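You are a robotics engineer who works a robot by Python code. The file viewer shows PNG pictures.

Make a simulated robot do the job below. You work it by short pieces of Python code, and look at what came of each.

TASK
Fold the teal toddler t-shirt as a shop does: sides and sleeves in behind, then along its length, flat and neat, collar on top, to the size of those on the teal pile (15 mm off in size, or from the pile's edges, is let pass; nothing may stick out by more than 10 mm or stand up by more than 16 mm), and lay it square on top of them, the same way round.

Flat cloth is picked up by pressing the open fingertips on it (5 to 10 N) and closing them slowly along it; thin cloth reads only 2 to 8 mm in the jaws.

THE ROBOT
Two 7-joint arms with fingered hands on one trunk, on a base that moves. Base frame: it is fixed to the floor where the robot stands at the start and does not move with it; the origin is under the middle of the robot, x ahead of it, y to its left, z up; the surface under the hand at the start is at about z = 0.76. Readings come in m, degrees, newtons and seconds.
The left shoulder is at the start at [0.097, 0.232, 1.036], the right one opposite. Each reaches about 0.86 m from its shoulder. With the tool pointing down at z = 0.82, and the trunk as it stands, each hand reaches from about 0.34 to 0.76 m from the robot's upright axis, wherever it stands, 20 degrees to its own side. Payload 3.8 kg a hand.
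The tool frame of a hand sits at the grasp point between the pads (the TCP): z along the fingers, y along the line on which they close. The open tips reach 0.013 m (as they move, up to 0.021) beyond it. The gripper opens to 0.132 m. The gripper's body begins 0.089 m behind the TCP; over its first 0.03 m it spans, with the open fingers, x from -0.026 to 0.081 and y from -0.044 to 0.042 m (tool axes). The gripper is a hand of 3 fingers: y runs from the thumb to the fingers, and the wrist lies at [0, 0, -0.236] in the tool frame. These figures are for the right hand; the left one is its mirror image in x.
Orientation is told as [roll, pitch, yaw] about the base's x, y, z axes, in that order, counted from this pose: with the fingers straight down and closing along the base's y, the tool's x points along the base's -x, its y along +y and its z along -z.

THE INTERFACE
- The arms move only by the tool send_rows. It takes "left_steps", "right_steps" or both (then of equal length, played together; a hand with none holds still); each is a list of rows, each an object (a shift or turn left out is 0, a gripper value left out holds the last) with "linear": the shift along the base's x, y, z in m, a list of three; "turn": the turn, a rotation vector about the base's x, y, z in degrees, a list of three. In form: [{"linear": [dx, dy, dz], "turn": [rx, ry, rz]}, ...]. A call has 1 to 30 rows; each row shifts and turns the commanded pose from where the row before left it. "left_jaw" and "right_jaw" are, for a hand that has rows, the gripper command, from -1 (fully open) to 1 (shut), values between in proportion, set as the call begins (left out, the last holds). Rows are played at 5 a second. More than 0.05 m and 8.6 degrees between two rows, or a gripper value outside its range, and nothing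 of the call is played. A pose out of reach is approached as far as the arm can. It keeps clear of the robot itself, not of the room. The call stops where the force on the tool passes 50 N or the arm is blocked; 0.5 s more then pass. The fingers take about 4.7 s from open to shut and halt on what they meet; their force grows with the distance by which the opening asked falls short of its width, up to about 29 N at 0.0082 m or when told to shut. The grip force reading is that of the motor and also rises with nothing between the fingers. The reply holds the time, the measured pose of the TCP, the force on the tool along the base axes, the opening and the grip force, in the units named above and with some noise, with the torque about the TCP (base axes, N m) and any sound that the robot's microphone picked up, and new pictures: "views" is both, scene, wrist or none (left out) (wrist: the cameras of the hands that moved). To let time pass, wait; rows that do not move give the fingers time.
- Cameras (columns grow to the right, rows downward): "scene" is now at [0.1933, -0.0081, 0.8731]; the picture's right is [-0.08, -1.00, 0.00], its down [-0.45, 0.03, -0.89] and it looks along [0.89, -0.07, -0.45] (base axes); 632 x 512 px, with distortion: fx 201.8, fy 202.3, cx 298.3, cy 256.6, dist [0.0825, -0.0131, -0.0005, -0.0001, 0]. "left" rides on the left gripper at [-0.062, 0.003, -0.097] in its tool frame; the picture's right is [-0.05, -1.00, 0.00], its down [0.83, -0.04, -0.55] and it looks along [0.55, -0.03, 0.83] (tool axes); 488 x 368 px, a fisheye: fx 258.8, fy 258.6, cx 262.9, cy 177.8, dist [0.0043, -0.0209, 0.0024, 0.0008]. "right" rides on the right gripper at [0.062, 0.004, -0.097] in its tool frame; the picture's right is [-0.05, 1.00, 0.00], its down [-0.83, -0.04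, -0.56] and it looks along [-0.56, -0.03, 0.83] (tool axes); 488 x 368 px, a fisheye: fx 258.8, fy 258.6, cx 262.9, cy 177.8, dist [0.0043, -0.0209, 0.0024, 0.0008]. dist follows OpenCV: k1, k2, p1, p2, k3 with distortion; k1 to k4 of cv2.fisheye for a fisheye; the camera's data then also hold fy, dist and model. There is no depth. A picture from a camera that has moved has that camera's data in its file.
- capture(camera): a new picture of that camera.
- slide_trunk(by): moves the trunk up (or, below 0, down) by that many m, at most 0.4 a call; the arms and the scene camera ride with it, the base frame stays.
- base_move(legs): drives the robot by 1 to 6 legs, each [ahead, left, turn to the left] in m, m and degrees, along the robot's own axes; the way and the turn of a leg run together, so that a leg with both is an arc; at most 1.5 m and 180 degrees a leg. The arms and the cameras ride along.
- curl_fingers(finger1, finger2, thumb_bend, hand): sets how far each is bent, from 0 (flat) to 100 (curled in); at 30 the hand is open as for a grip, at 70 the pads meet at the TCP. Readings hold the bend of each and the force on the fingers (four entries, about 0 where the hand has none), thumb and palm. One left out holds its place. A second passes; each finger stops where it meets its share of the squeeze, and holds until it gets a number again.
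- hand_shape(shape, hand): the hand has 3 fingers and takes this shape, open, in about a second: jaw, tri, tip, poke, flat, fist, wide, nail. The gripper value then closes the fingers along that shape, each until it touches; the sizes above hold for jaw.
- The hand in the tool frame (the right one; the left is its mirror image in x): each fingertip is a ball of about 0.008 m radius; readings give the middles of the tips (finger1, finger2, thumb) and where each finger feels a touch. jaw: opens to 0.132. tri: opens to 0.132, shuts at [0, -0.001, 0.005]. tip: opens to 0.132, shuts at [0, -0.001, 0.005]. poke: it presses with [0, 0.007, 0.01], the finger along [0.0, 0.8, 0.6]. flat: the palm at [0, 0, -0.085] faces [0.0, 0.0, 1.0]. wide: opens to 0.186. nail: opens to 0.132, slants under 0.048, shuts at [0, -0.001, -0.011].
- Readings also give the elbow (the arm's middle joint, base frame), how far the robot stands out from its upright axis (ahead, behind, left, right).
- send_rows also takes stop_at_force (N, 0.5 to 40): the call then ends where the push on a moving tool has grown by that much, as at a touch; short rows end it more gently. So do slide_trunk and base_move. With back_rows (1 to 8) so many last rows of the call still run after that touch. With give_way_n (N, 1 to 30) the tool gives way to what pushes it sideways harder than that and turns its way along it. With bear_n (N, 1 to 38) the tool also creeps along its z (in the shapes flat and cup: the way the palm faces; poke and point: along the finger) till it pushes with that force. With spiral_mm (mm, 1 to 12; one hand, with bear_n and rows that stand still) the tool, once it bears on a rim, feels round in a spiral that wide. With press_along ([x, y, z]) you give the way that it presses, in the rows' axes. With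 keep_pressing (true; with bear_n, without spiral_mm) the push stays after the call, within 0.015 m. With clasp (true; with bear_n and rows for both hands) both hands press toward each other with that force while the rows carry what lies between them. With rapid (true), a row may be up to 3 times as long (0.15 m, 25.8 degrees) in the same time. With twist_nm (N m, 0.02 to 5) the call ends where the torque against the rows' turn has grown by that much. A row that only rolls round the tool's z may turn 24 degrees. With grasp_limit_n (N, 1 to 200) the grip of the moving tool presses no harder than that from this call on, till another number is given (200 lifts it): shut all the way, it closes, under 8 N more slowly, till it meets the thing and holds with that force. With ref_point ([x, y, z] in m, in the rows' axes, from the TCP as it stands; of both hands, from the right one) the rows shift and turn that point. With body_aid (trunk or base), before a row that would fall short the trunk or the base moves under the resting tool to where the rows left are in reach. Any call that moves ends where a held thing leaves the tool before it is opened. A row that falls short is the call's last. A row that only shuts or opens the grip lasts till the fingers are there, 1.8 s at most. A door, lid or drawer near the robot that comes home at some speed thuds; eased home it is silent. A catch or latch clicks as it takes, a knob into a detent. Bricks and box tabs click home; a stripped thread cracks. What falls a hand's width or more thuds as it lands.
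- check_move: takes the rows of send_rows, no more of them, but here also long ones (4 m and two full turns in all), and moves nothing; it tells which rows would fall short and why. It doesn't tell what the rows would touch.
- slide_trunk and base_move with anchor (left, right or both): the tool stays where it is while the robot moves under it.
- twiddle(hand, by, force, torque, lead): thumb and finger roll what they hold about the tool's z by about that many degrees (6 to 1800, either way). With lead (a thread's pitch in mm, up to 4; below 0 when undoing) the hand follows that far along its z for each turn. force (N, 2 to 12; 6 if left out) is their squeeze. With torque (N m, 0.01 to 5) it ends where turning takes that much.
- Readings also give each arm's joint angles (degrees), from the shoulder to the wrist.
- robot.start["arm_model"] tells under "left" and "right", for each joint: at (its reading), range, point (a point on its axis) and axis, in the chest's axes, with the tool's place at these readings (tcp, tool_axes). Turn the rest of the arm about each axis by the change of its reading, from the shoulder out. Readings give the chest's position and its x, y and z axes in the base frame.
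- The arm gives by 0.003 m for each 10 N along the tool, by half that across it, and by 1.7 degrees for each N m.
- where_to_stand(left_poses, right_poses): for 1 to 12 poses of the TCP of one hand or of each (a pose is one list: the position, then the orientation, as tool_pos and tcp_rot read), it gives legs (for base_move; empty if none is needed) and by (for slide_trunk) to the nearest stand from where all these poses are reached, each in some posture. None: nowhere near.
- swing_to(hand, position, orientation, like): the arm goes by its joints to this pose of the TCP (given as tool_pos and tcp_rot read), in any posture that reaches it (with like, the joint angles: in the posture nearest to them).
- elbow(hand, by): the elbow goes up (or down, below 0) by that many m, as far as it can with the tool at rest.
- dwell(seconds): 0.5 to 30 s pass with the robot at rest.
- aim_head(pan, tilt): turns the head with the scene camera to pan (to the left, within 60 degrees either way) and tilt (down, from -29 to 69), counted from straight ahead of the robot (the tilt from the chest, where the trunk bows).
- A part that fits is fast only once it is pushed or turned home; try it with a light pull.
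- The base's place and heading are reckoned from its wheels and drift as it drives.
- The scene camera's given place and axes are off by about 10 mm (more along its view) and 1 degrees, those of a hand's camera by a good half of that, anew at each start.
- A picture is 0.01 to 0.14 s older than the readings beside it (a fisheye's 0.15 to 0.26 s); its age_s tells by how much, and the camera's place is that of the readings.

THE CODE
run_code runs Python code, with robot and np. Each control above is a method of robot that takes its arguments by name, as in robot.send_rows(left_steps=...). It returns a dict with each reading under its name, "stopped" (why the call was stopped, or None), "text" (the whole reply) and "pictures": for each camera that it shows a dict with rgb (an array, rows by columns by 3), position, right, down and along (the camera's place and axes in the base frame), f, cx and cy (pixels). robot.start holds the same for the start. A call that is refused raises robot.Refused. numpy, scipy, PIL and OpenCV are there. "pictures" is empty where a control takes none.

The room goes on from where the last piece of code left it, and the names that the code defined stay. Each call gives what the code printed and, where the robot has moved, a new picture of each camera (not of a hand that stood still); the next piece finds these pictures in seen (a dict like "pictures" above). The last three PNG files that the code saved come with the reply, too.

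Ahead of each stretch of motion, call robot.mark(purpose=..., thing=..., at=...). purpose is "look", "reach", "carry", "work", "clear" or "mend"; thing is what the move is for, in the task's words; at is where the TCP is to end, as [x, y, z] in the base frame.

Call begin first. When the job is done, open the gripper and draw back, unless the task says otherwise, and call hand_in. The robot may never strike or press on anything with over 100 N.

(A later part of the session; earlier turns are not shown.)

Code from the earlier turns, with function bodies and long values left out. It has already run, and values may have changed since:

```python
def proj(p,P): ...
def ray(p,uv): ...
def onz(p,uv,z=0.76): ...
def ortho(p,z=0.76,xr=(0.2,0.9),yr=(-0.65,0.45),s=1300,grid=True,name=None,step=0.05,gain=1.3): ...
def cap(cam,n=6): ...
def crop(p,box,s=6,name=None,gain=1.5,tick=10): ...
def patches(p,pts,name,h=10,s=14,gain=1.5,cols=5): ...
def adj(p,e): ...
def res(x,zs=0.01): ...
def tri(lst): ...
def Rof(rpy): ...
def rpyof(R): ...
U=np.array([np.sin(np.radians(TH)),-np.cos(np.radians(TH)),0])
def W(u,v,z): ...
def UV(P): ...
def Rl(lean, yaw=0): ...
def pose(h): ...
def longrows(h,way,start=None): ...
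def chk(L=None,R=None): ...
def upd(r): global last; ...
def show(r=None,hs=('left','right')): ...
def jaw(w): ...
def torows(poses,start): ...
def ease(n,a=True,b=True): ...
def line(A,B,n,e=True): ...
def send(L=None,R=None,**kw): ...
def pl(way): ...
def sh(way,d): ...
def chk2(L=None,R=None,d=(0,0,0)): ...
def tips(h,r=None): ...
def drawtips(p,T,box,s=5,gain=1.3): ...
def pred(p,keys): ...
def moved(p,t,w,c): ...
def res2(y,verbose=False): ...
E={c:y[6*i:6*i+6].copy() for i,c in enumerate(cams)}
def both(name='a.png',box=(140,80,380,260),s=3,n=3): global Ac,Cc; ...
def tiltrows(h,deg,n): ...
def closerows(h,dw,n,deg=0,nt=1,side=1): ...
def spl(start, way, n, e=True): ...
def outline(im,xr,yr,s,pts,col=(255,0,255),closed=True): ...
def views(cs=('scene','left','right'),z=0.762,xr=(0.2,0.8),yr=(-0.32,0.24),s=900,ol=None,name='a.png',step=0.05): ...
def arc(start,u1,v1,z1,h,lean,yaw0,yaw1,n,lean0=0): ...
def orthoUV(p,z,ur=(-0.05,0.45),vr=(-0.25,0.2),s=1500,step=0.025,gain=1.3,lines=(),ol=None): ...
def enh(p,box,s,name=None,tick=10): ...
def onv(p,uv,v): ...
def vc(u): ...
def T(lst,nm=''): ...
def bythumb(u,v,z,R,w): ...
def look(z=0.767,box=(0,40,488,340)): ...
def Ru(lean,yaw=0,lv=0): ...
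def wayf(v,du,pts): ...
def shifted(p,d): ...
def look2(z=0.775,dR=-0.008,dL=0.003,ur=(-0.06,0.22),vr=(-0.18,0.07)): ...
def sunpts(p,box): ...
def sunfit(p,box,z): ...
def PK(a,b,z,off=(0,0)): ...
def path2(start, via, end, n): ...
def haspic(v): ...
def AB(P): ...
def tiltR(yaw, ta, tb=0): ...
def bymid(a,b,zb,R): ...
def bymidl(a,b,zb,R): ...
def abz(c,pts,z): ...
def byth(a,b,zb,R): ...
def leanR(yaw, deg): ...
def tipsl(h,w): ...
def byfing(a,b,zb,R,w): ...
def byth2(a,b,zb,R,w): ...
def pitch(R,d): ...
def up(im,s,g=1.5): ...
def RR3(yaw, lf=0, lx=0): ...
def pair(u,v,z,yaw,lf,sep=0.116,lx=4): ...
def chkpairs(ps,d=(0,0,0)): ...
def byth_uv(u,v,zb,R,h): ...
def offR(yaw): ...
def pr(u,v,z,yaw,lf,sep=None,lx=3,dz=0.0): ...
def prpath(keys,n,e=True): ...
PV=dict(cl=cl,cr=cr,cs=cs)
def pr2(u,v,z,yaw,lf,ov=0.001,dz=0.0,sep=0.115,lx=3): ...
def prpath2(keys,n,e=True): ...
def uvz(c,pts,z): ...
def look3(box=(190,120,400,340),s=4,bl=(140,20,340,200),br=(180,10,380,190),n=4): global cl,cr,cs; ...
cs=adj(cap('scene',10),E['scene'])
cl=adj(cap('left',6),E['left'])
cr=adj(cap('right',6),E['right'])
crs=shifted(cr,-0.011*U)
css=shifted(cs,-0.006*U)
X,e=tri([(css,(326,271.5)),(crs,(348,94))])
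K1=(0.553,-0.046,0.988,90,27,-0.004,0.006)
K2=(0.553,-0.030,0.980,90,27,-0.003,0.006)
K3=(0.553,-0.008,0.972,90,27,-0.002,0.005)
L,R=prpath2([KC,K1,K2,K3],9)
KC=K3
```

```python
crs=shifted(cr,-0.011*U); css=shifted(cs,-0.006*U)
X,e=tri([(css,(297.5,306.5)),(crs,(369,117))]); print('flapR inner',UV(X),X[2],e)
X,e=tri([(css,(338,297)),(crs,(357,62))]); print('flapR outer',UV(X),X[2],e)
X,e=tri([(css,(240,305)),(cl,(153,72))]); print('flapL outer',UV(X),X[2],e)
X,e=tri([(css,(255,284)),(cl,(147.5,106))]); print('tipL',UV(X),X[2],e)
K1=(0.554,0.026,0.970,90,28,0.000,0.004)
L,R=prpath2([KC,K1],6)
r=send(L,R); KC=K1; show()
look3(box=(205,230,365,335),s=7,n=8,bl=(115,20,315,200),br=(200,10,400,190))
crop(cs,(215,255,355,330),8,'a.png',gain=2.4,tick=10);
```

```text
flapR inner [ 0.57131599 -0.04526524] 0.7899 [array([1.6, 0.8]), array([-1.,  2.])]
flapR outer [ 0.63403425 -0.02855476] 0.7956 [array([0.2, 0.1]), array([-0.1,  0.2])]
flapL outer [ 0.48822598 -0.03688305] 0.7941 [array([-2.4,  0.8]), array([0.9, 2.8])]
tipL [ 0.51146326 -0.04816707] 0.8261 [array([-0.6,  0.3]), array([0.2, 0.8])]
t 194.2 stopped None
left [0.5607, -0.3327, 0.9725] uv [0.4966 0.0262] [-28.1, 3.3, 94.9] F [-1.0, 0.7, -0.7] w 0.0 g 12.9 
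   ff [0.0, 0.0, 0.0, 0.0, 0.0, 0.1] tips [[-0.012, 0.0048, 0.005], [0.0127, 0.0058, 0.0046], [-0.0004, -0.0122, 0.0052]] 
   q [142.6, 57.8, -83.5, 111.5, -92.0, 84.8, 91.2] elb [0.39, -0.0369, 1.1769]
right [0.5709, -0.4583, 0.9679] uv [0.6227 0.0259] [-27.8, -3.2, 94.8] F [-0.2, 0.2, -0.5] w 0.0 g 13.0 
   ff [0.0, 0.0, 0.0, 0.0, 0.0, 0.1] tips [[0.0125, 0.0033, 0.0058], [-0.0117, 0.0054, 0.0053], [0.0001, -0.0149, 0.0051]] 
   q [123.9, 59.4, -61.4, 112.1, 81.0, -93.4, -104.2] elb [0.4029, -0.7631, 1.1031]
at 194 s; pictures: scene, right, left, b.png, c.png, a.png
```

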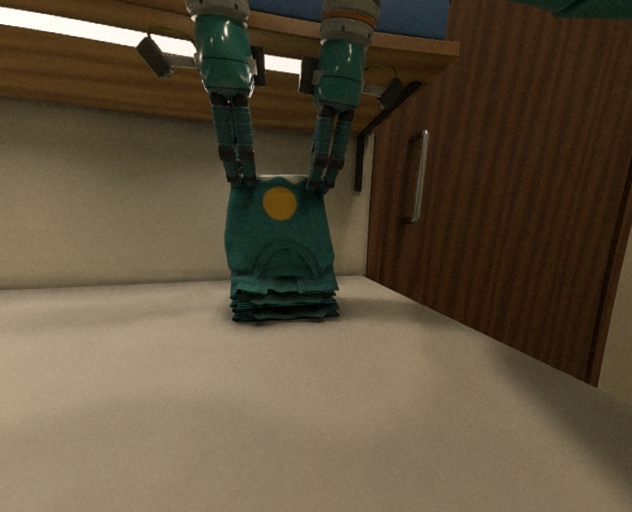

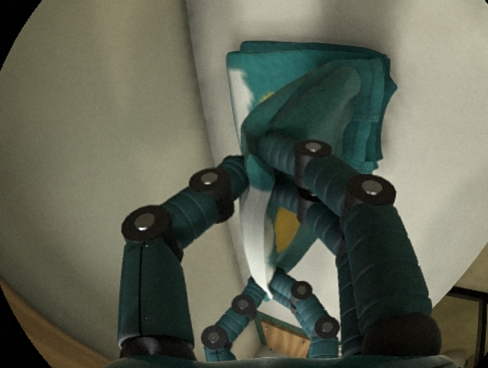

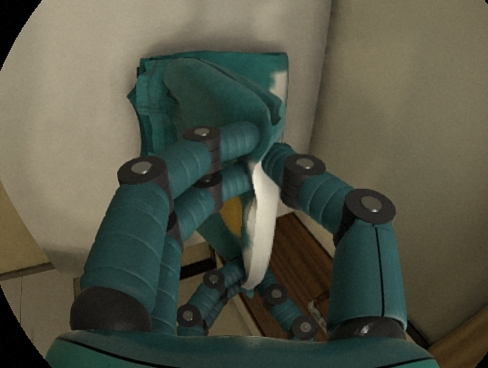

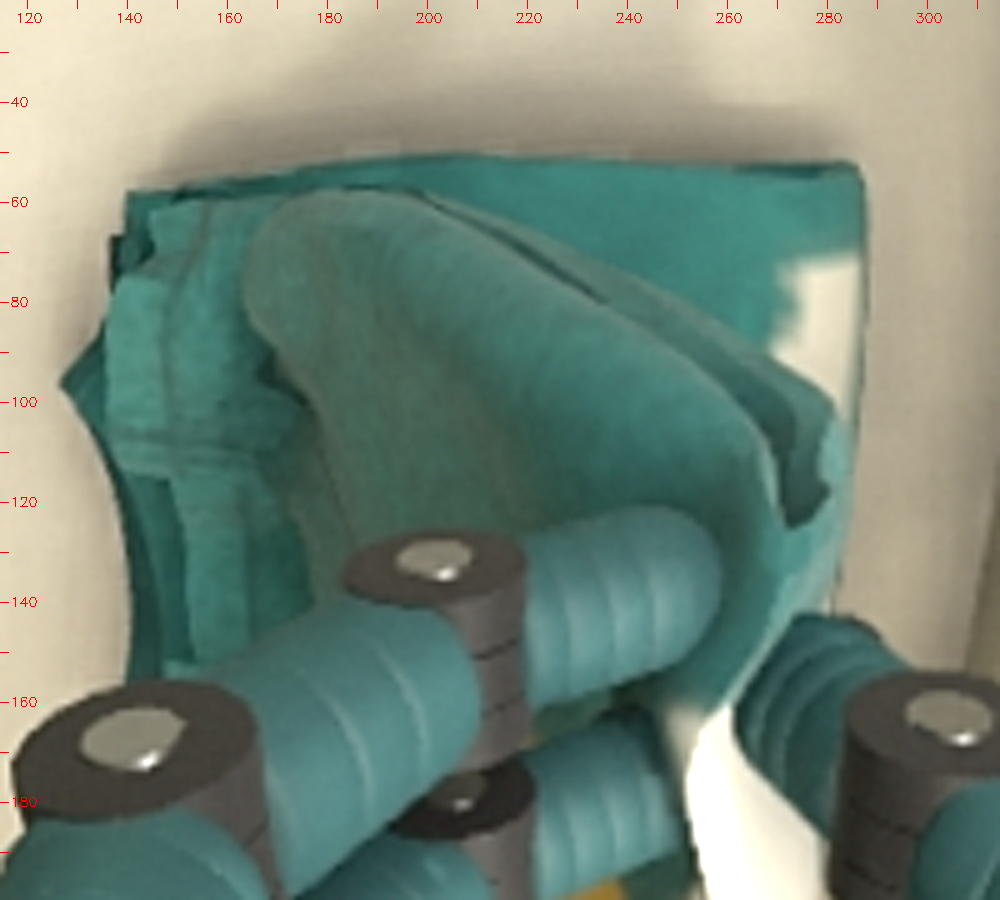

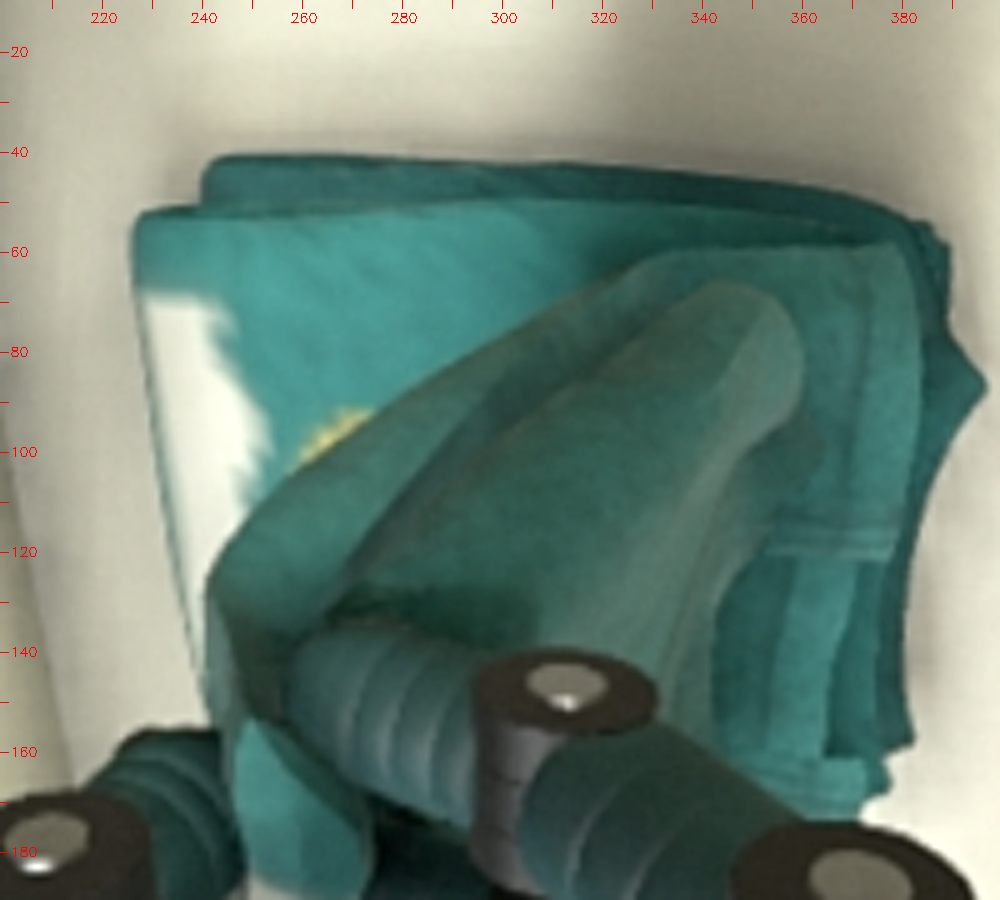

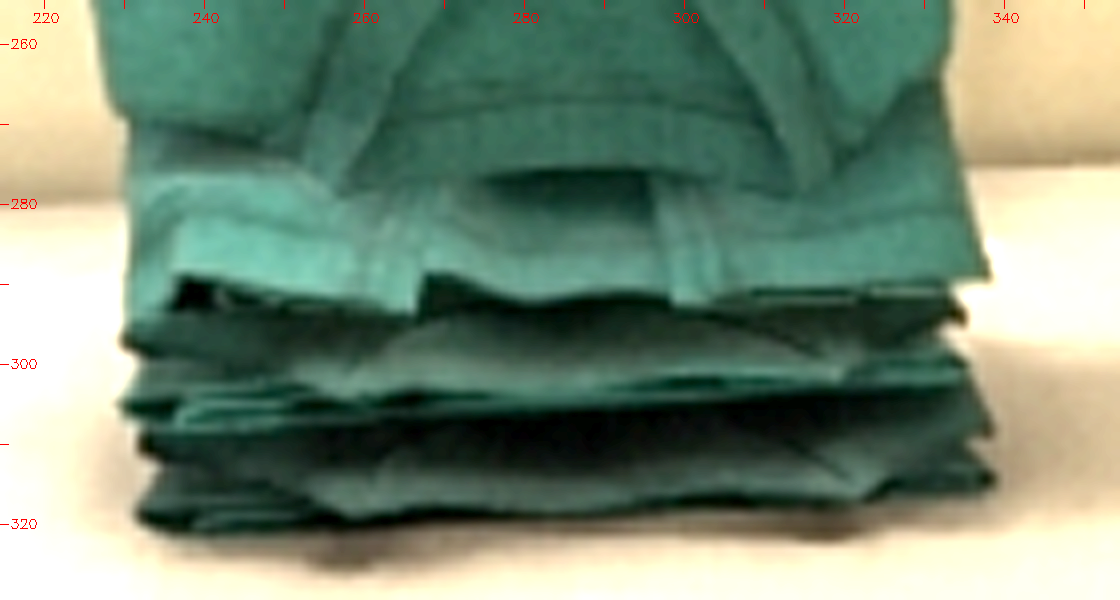

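```python
crs=shifted(cr,-0.011*U); css=shifted(cs,-0.006*U)
def T(n,l):
    X,e=tri(l); print(n,np.round(UV(X),4),X[2],[list(a) for a in e])
T('flapR inner',[(css,(298.5,292.5)),(crs,(377.5,121.5)),(cl,(147.5,152))])
T('flapL inner',[(css,(266,293.5)),(crs,(376,162)),(cl,(138,114))])
T('flapR outer',[(css,(338,289)),(crs,(378,58))])
T('flapL outer',[(css,(230.5,294)),(cl,(144,62))])
T('flapL corner',[(css,(236.5,289)),(cl,(138,75.5))])
T('tipL',[(css,(256.5,279)),(cl,(166,94))])
T('tipR',[(css,(315.5,279)),(crs,(364,100))])
T('pile tipL',[(css,(258,319)),(cl,(126.5,96))])
T('pile tipR',[(css,(322,317)),(crs,(396.5,87))])
print(uvz(cl,[(149,116),(152,135),(152,151)],0.797),uvz(crs,[(370,122),(368,140),(364,160)],0.797))
```

```text
flapR inner [ 0.5759 -0.0172] 0.8012 [[np.float64(0.7), np.float64(0.3)], [np.float64(-0.0), np.float64(1.0)], [np.float64(0.4), np.float64(-0.1)]]
flapL inner [ 0.5274 -0.0222] 0.8034 [[np.float64(0.9), np.float64(0.5)], [np.float64(-1.2), np.float64(1.1)], [np.float64(-0.8), np.float64(0.1)]]
flapR outer [ 0.6422 -0.0099] 0.8016 [[np.float64(1.1), np.float64(0.3)], [np.float64(-0.8), np.float64(1.5)]]
flapL outer [ 0.4744 -0.0093] 0.802 [[np.float64(-0.3), np.float64(0.1)], [np.float64(0.1), np.float64(0.4)]]
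flapL corner [ 0.4845 -0.0168] 0.8114 [[np.float64(0.0), np.float64(-0.0)], [np.float64(-0.0), np.float64(-0.0)]]
tipL [0.509  0.0091] 0.8175 [[np.float64(-1.6), np.float64(0.6)], [np.float64(0.6), np.float64(2.5)]]
tipR [ 0.6045 -0.0019] 0.8179 [[np.float64(-0.4), np.float64(-0.1)], [np.float64(0.3), np.float64(-0.6)]]
pile tipL [ 0.5149 -0.0314] 0.7709 [[np.float64(0.3), np.float64(-0.1)], [np.float64(-0.1), np.float64(-0.3)]]
pile tipR [ 0.6084 -0.0325] 0.7674 [[np.float64(0.2), np.float64(0.1)], [np.float64(-0.2), np.float64(0.3)]]
[[535.0, -10.0], [558.0, -9.0], [578.0, -12.0]] [[573.0, -9.0], [551.0, -10.0], [524.0, -9.0]]
at 194 s; pictures: none, as the robot has not moved
```

```python
K1=(0.554,0.006,0.975,90,27,0.001,0.004)
K2=(0.554,-0.011,0.972,90,27,0.002,0.004)
K3=(0.554,-0.013,0.958,90,27,0.002,0.003)
L,R=prpath2([KC,K1,K2,K3],9)
r=send(L,R); KC=K3; show()
look3(n=8,bl=(130,20,330,200),br=(190,10,390,190))
crop(cs,(215,255,355,330),8,'a.png',gain=2.4,tick=10);
```

```text
t 196.6 stopped None
left [0.5213, -0.3358, 0.9592] uv [ 0.4964 -0.0133] [-27.2, 2.6, 94.9] F [-0.7, 0.2, -0.3] w 0.0 g 13.2 
   ff [0.0, 0.1, 0.0, 0.0, 0.0, 0.1] tips [[-0.012, 0.0048, 0.005], [0.0127, 0.0058, 0.0046], [-0.0004, -0.0122, 0.0052]] 
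   q [143.7, 57.9, -83.7, 118.6, -90.7, 85.6, 98.1] elb [0.387, -0.0382, 1.1821]
right [0.5339, -0.4611, 0.9567] uv [ 0.6223 -0.0112] [-27.3, -2.7, 94.8] F [0.1, 0.4, -0.5] w 0.0 g 12.6 
   ff [0.0, 0.1, 0.0, 0.0, 0.1, 0.1] tips [[0.0125, 0.0033, 0.0058], [-0.0118, 0.0064, 0.005], [0.0001, -0.0149, 0.0051]] 
   q [123.2, 60.9, -60.6, 120.1, 82.3, -95.0, -98.0] elb [0.399, -0.771, 1.101]
at 197 s; pictures: scene, right, left, b.png, c.png, a.png
```

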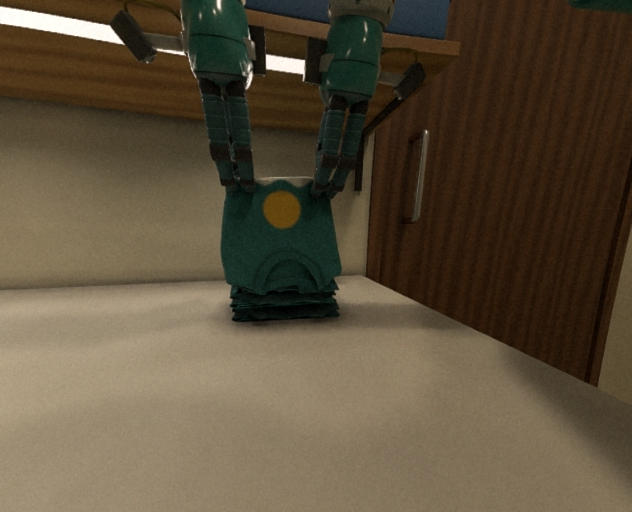

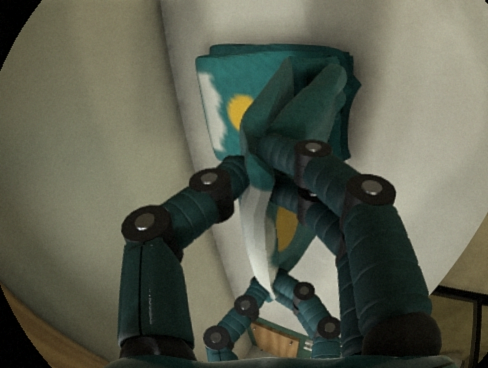

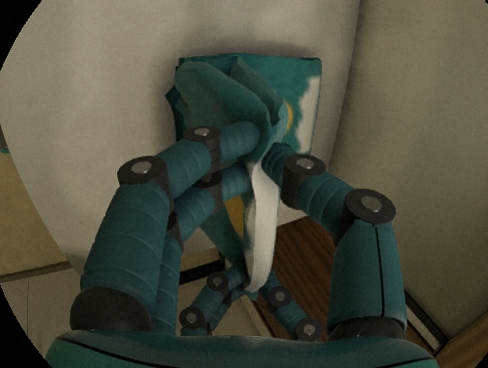

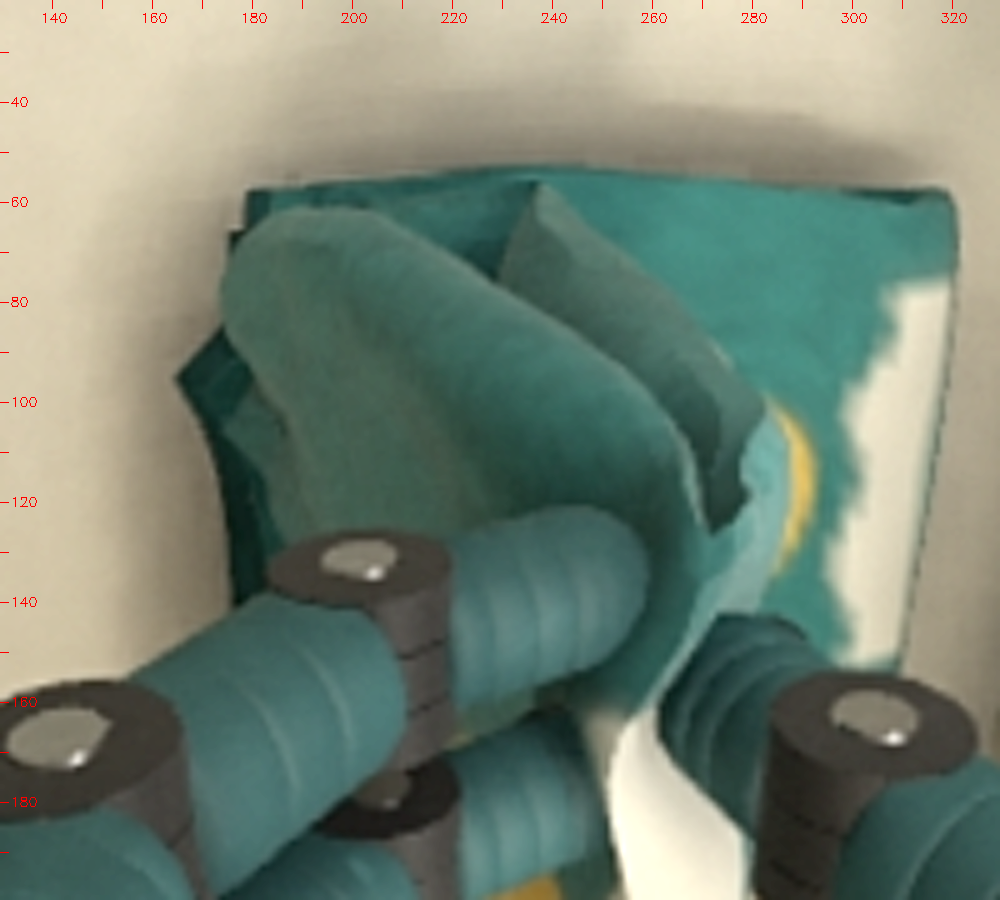

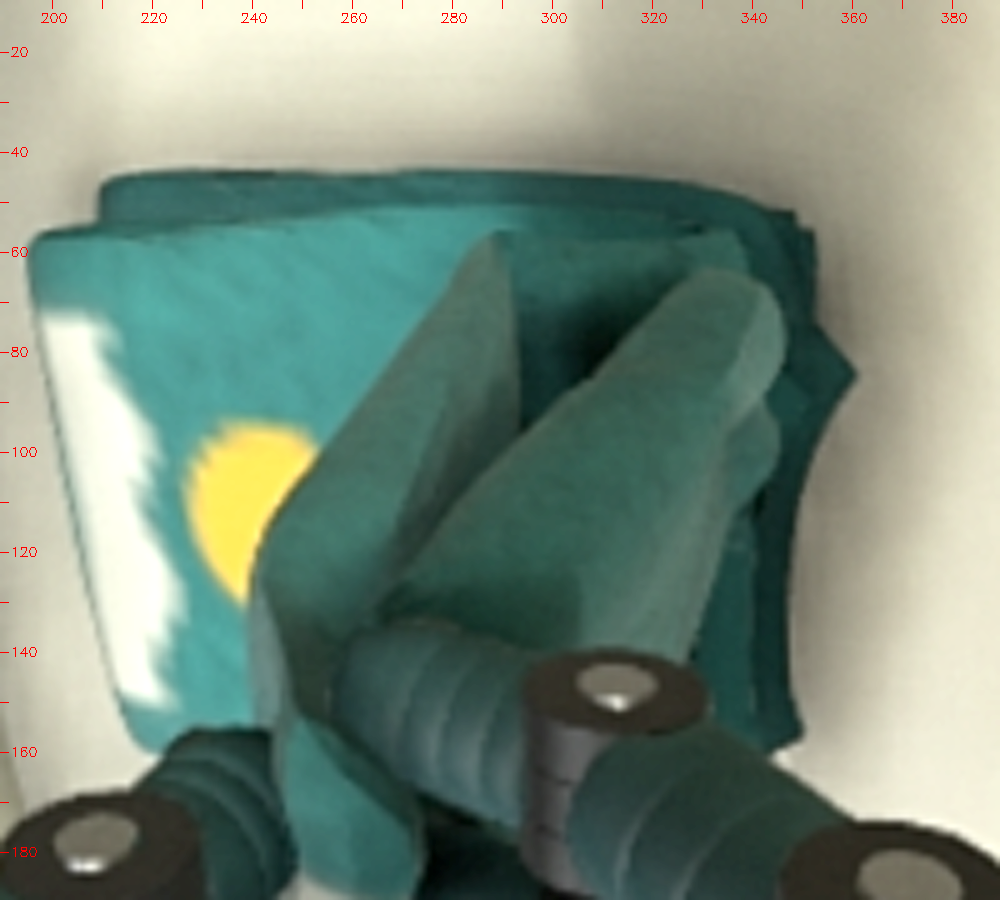

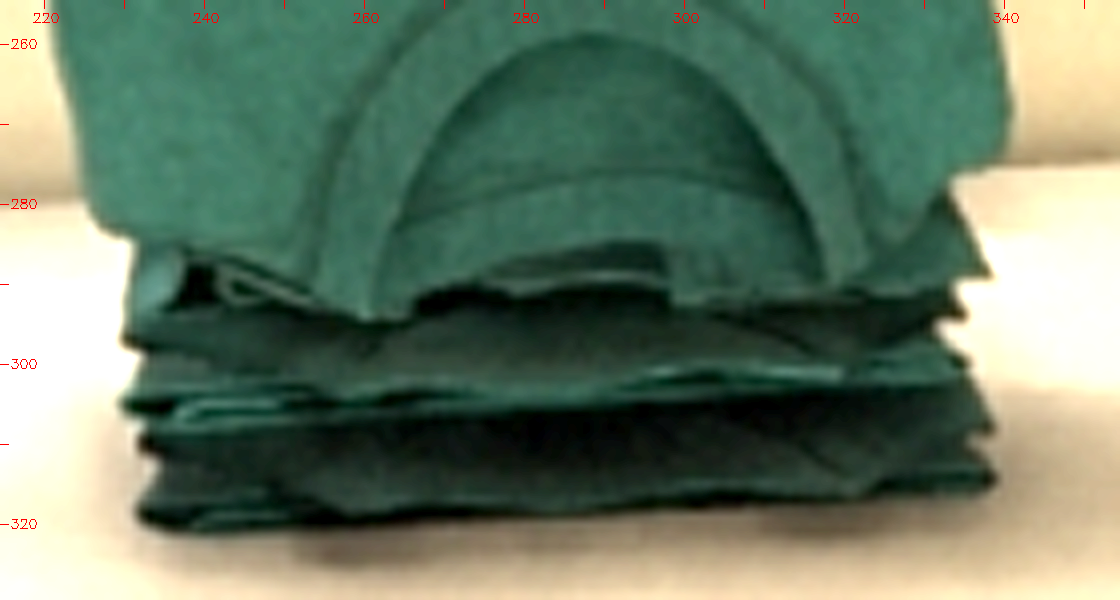

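```python
cs=adj(cap('scene',12),E['scene']); cl=adj(cap('left',10),E['left']); cr=adj(cap('right',10),E['right'])
crs=shifted(cr,-0.011*U); css=shifted(cs,-0.006*U)
def T(n,l):
    X,e=tri(l); print(n,np.round(UV(X),4),X[2],[a.tolist() for a in e])
crop(cl,(155,50,225,145),11,'b.png',gain=2.3); crop(cr,(305,45,375,140),11,'c.png',gain=2.3)
T('tipL',[(css,(261,294.5)),(cl,(174.5,106))])
T('tipR',[(css,(319,291)),(crs,(345.5,98))])
T('shL',[(css,(227,282)),(cl,(176,72))])
T('shR',[(css,(339,275)),(crs,(344,69))])
T('hemR',[(css,(338,289)),(crs,(337,56))])
```

```text
tipL [ 0.5189 -0.0253] 0.8038 [[-0.1, 0.1], [0.0, 0.2]]
tipR [ 0.6042 -0.0223] 0.8046 [[-0.9, -0.4], [0.7, -1.3]]
shL [ 0.4763 -0.026 ] 0.8252 [[1.9, -0.6], [-0.9, -2.6]]
shR [ 0.6369 -0.0225] 0.8277 [[0.1, 0.0], [-0.1, 0.2]]
hemR [ 0.6419 -0.0102] 0.8013 [[0.9, 0.3], [-0.7, 1.3]]
at 197 s; pictures: b.png, c.png
```

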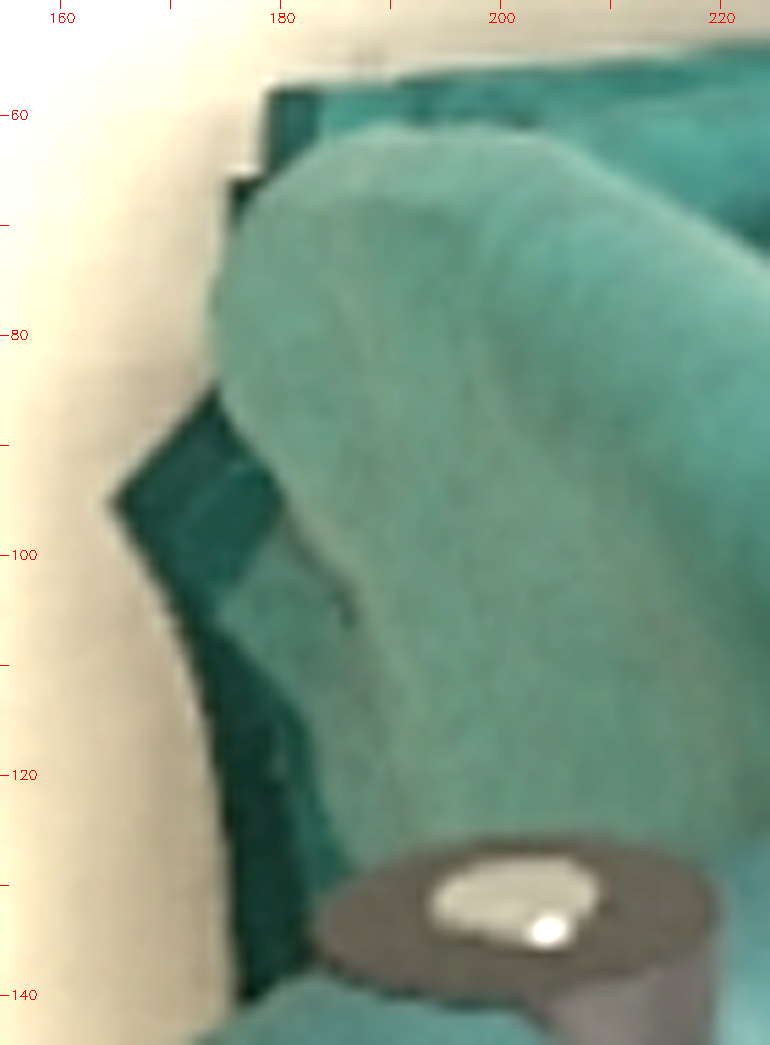

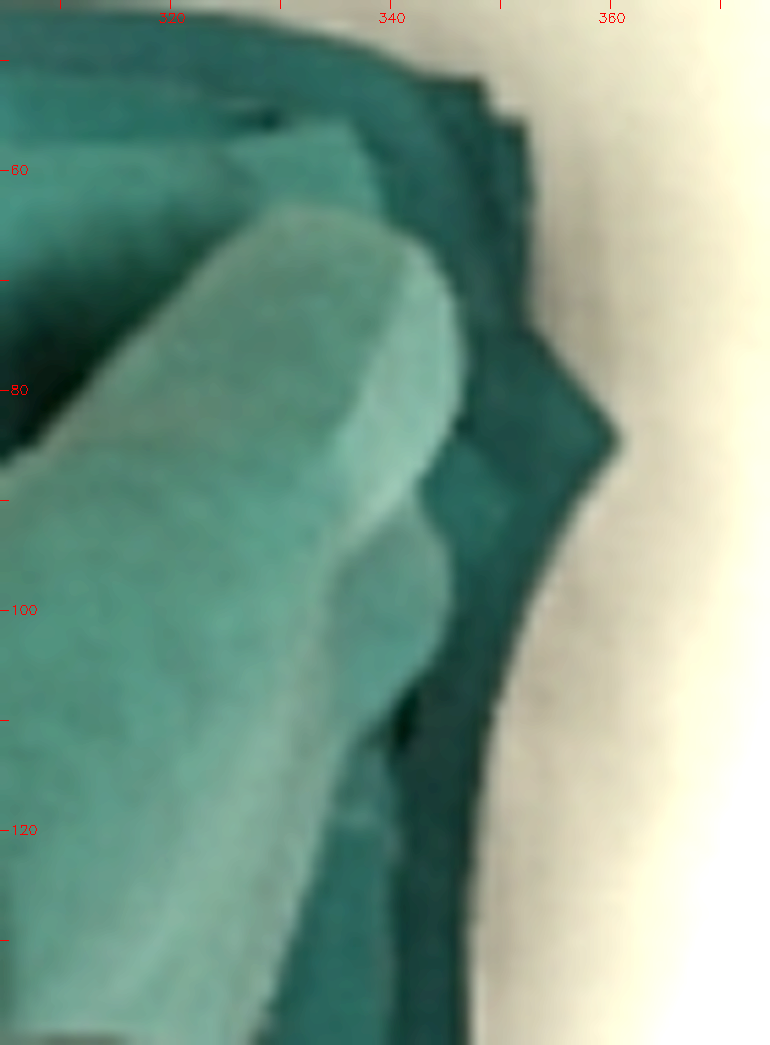

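```python
K1=(0.554,0.010,0.948,90,27,0.001,0.003)
K2=(0.554,0.046,0.910,90,27,0.001,0.002)
L,R=prpath2([KC,K1,K2],8)
r=send(L,R); KC=K2; show()
look3(n=8,bl=(90,20,330,220),br=(190,10,430,210))
crop(cs,(205,200,365,330),7,'a.png',gain=2.0,tick=10);
```

```text
t 198.7 stopped None
left [0.5808, -0.3308, 0.9111] uv [0.4964 0.0464] [-27.1, 3.1, 95.0] F [-0.5, 0.4, -0.4] w 0.0 g 12.6 
   ff [0.1, 0.0, 0.0, 0.1, 0.0, 0.0] tips [[-0.012, 0.0048, 0.005], [0.0127, 0.0058, 0.0046], [-0.0004, -0.0122, 0.0052]] 
   q [136.2, 56.3, -86.8, 110.8, -98.4, 80.0, 91.9] elb [0.4041, -0.0389, 1.1471]
right [0.5924, -0.4567, 0.9091] uv [0.6229 0.0474] [-26.7, -3.2, 94.8] F [-0.2, 0.4, -0.6] w 0.0 g 12.9 
   ff [0.0, 0.0, 0.0, 0.0, 0.0, 0.1] tips [[0.0125, 0.0033, 0.0058], [-0.0118, 0.0064, 0.005], [0.0001, -0.0149, 0.0051]] 
   q [118.1, 57.9, -65.0, 110.5, 75.2, -88.0, -105.2] elb [0.4091, -0.7619, 1.0728]
at 199 s; pictures: scene, right, left, b.png, c.png, a.png
```

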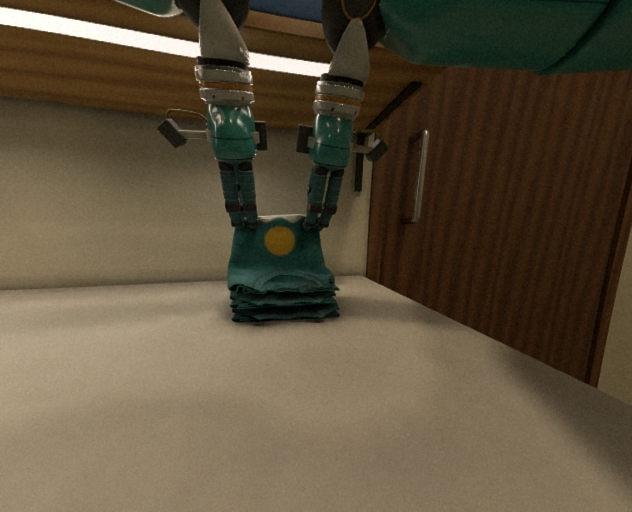

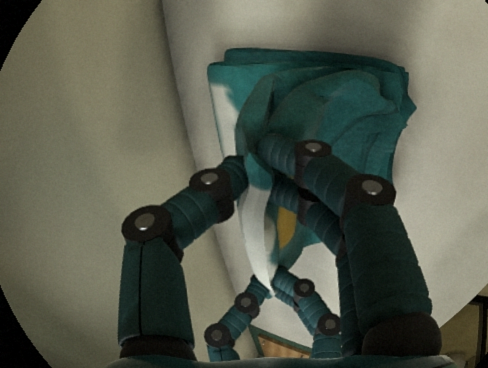

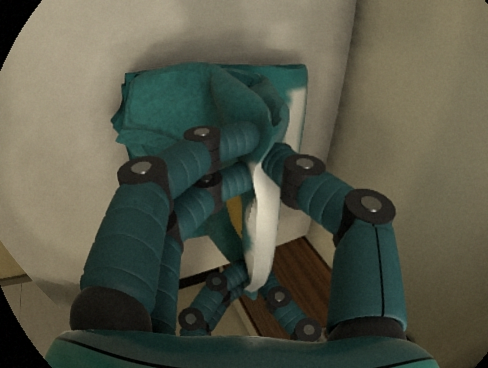

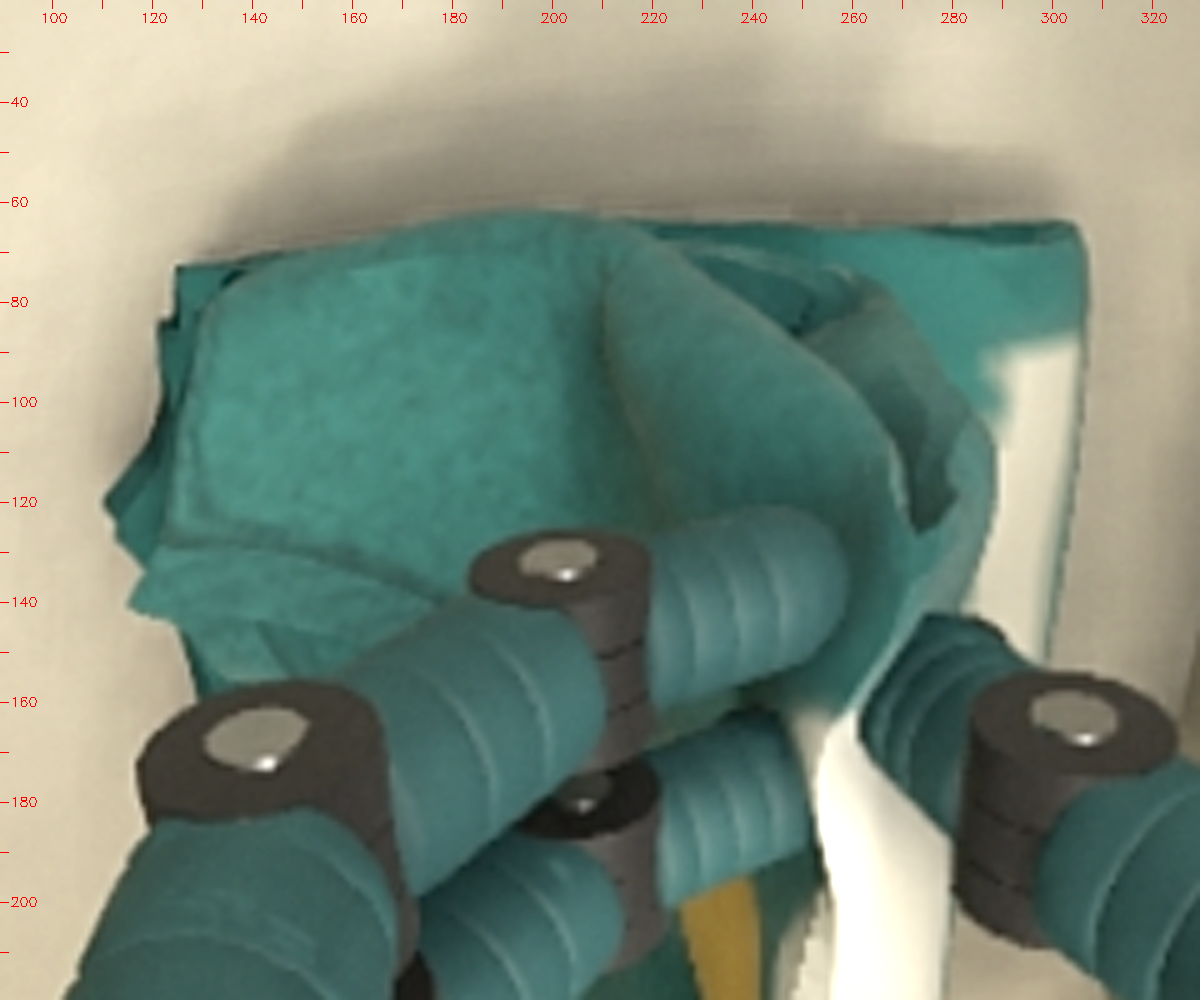

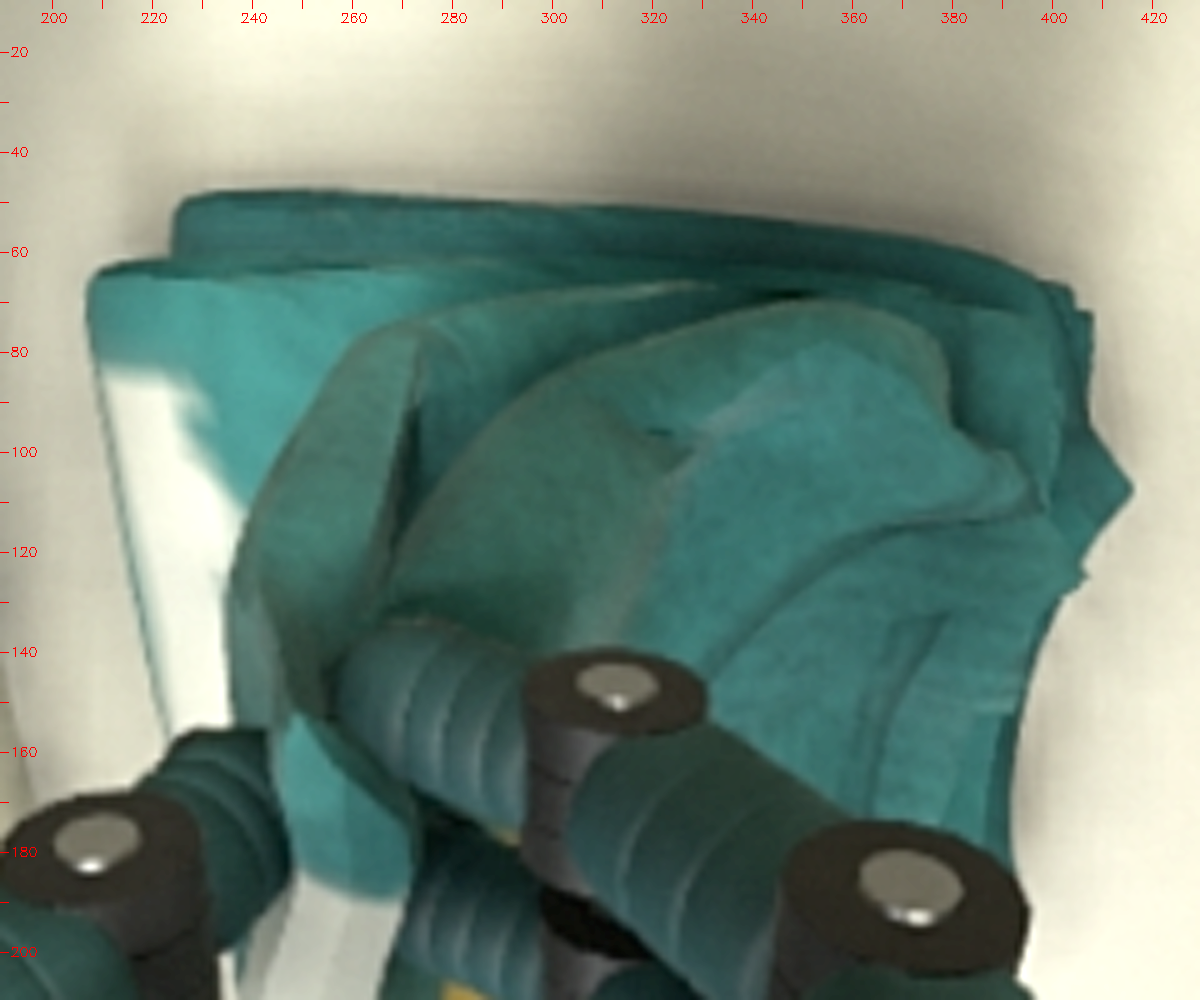

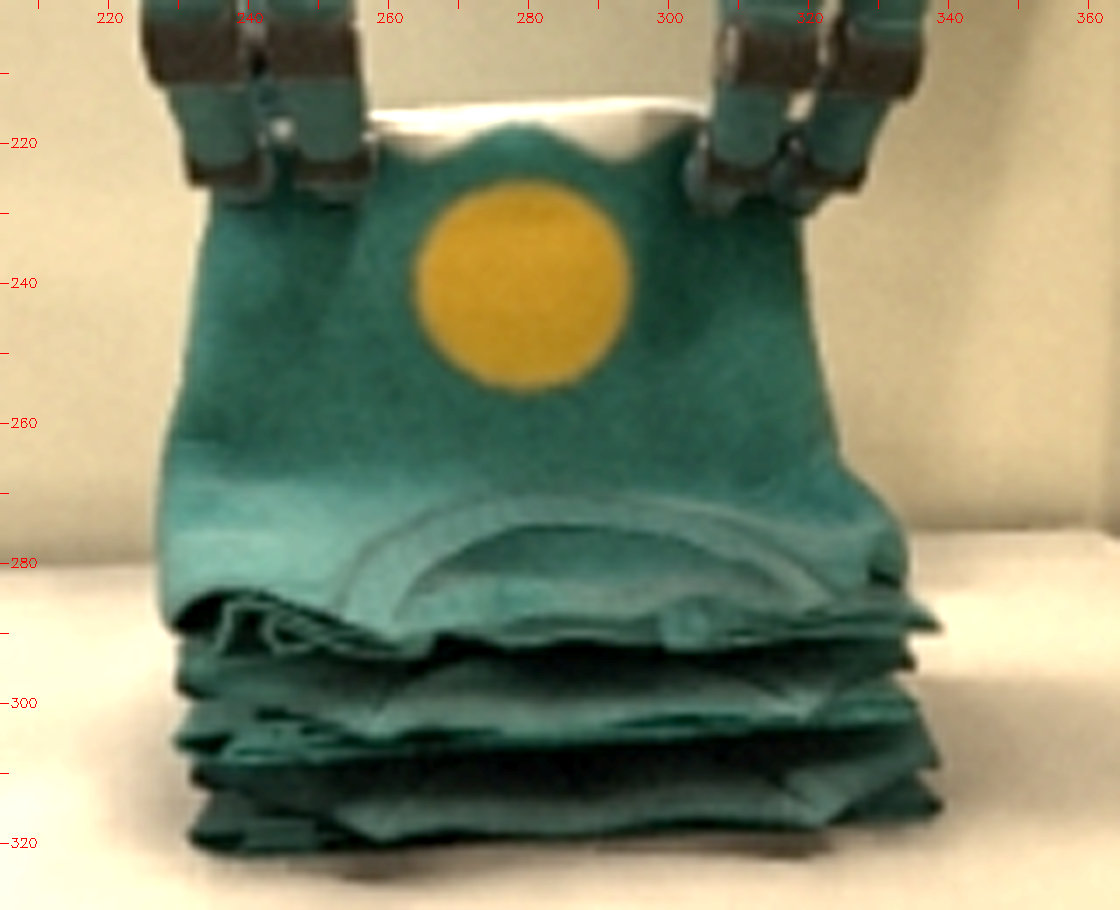

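```python
cs=adj(cap('scene',12),E['scene']); cl=adj(cap('left',10),E['left']); cr=adj(cap('right',10),E['right'])
crs=shifted(cr,-0.011*U); css=shifted(cs,-0.006*U)
crop(cr,(300,55,425,165),9,'c.png',gain=2.0); crop(cs,(280,255,350,310),14,'a.png',gain=2.3)
T('tipL',[(css,(262,293.5)),(cl,(115.5,140.5))])
T('tipR',[(css,(323,290)),(crs,(407,124.5))])
T('shL',[(css,(229,289)),(cl,(133,79))])
T('shR',[(css,(333,280)),(crs,(378,80))])
T('hemR',[(css,(339,289)),(crs,(394,73))])
PV.keys()
```

```text
tipL [ 0.5206 -0.0261] 0.8064 [[0.1, -0.0], [-0.1, -0.2]]
tipR [ 0.6096 -0.0236] 0.8073 [[-1.3, -0.5], [1.3, -2.2]]
shL [ 0.4724 -0.0041] 0.8088 [[0.1, -0.0], [-0.1, -0.2]]
shR [0.6383 0.0049] 0.8132 [[0.9, 0.3], [-1.0, 1.7]]
hemR [ 0.6439 -0.0069] 0.8014 [[0.4, 0.1], [-0.4, 0.6]]
at 199 s; pictures: c.png, a.png
```

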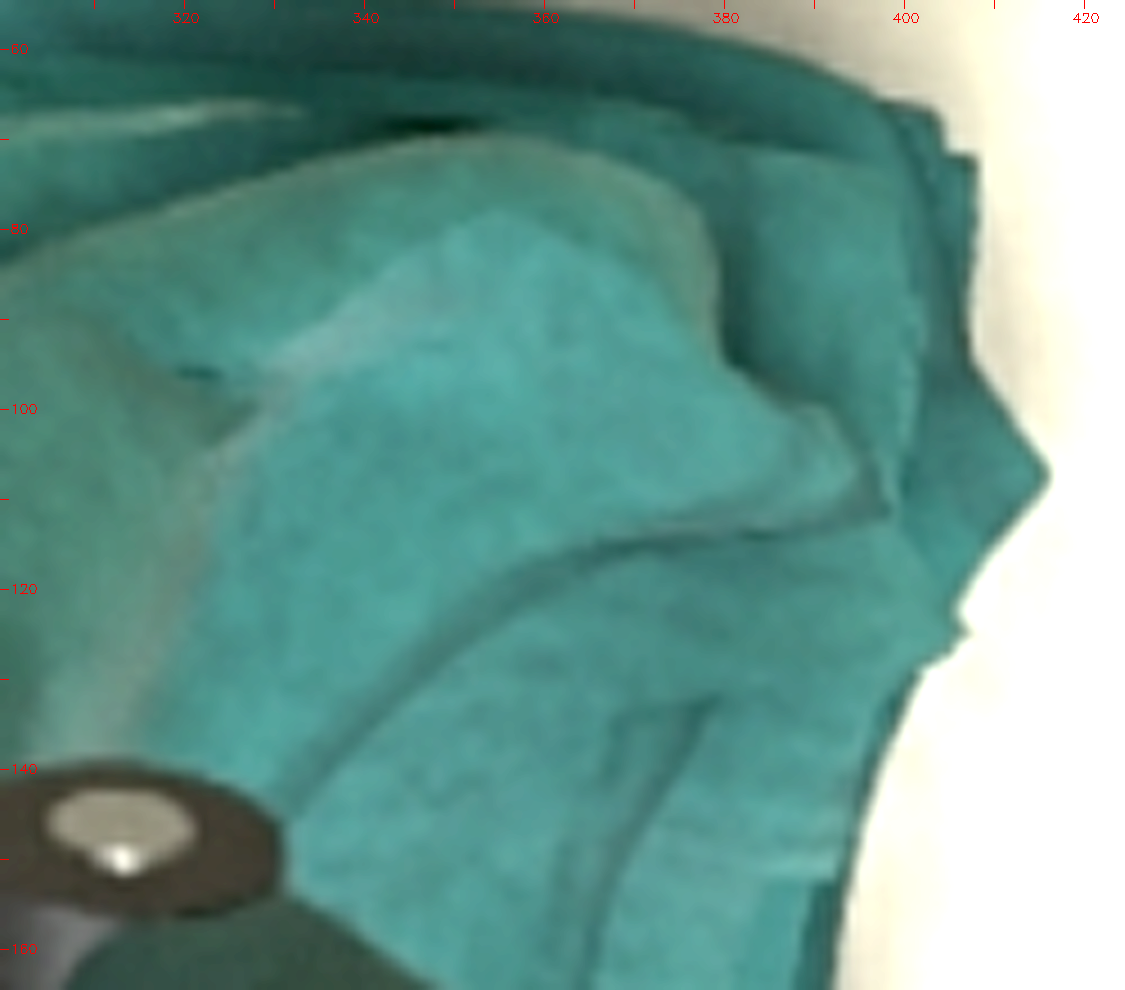

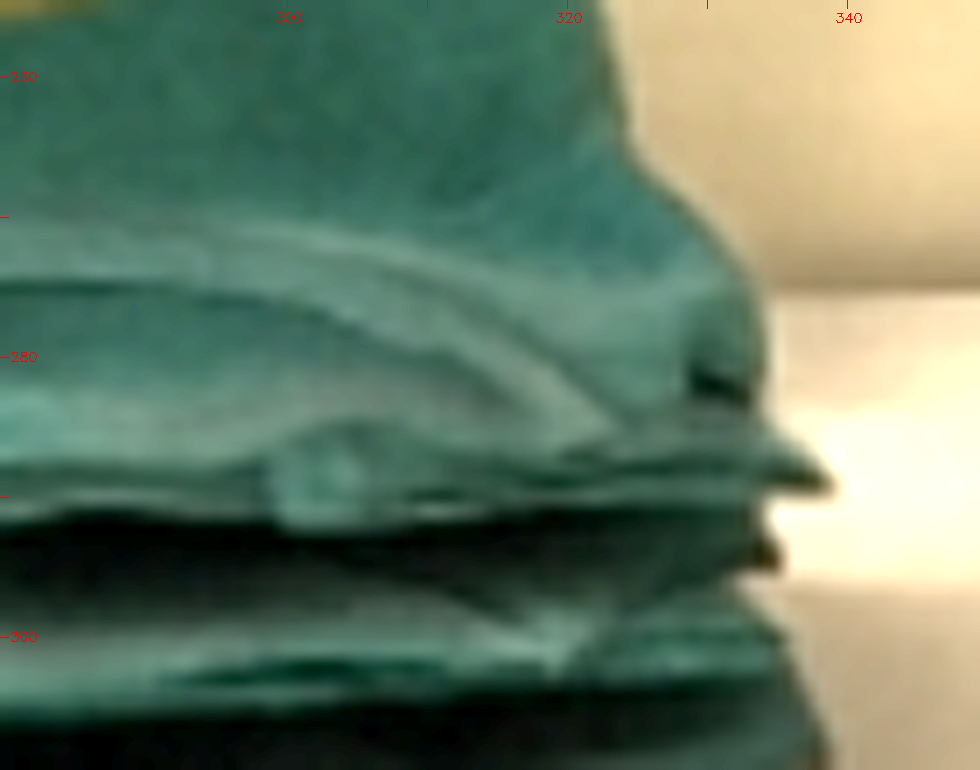

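```python
K1=(0.555,0.078,0.874,90,25,0.001,0.001)
K2=(0.555,0.104,0.845,90,22,0.001,0.000)
L,R=prpath2([KC,K1,K2],8)
r=send(L,R); KC=K2; show()
look3(n=8,bl=(40,40,360,280),br=(160,30,480,270))
crop(cl,(30,40,360,290),4,'b.png',gain=1.5);crop(cr,(155,30,485,280),4,'c.png',gain=1.5)
crop(cs,(205,220,365,330),7,'a.png',gain=2.0,tick=10);
```

```text
t 200.6 stopped None
left [0.6382, -0.3273, 0.845] uv [0.4977 0.1039] [-21.7, 3.0, 94.7] F [-0.4, 0.6, 0.2] w 0.0 g 12.6 
   ff [0.0, 0.1, 0.0, 0.1, 0.0, 0.0] tips [[-0.012, 0.0048, 0.005], [0.0127, 0.0058, 0.0046], [-0.0004, -0.0122, 0.0052]] 
   q [128.9, 51.5, -89.6, 95.4, -98.0, 73.1, 80.3] elb [0.423, -0.0549, 1.1061]
right [0.6496, -0.452, 0.8453] uv [0.623  0.1048] [-22.3, -3.1, 95.1] F [-0.1, -0.1, -0.1] w 0.0 g 13.1 
   ff [0.0, 0.1, 0.1, 0.1, 0.1, 0.0] tips [[0.0113, 0.0038, 0.0053], [-0.0118, 0.0064, 0.005], [0.0001, -0.0149, 0.0051]] 
   q [113.5, 51.4, -68.2, 94.3, 73.1, -82.0, -115.8] elb [0.423, -0.736, 1.0381]
at 201 s; pictures: scene, right, left, b.png, c.png, a.png
```

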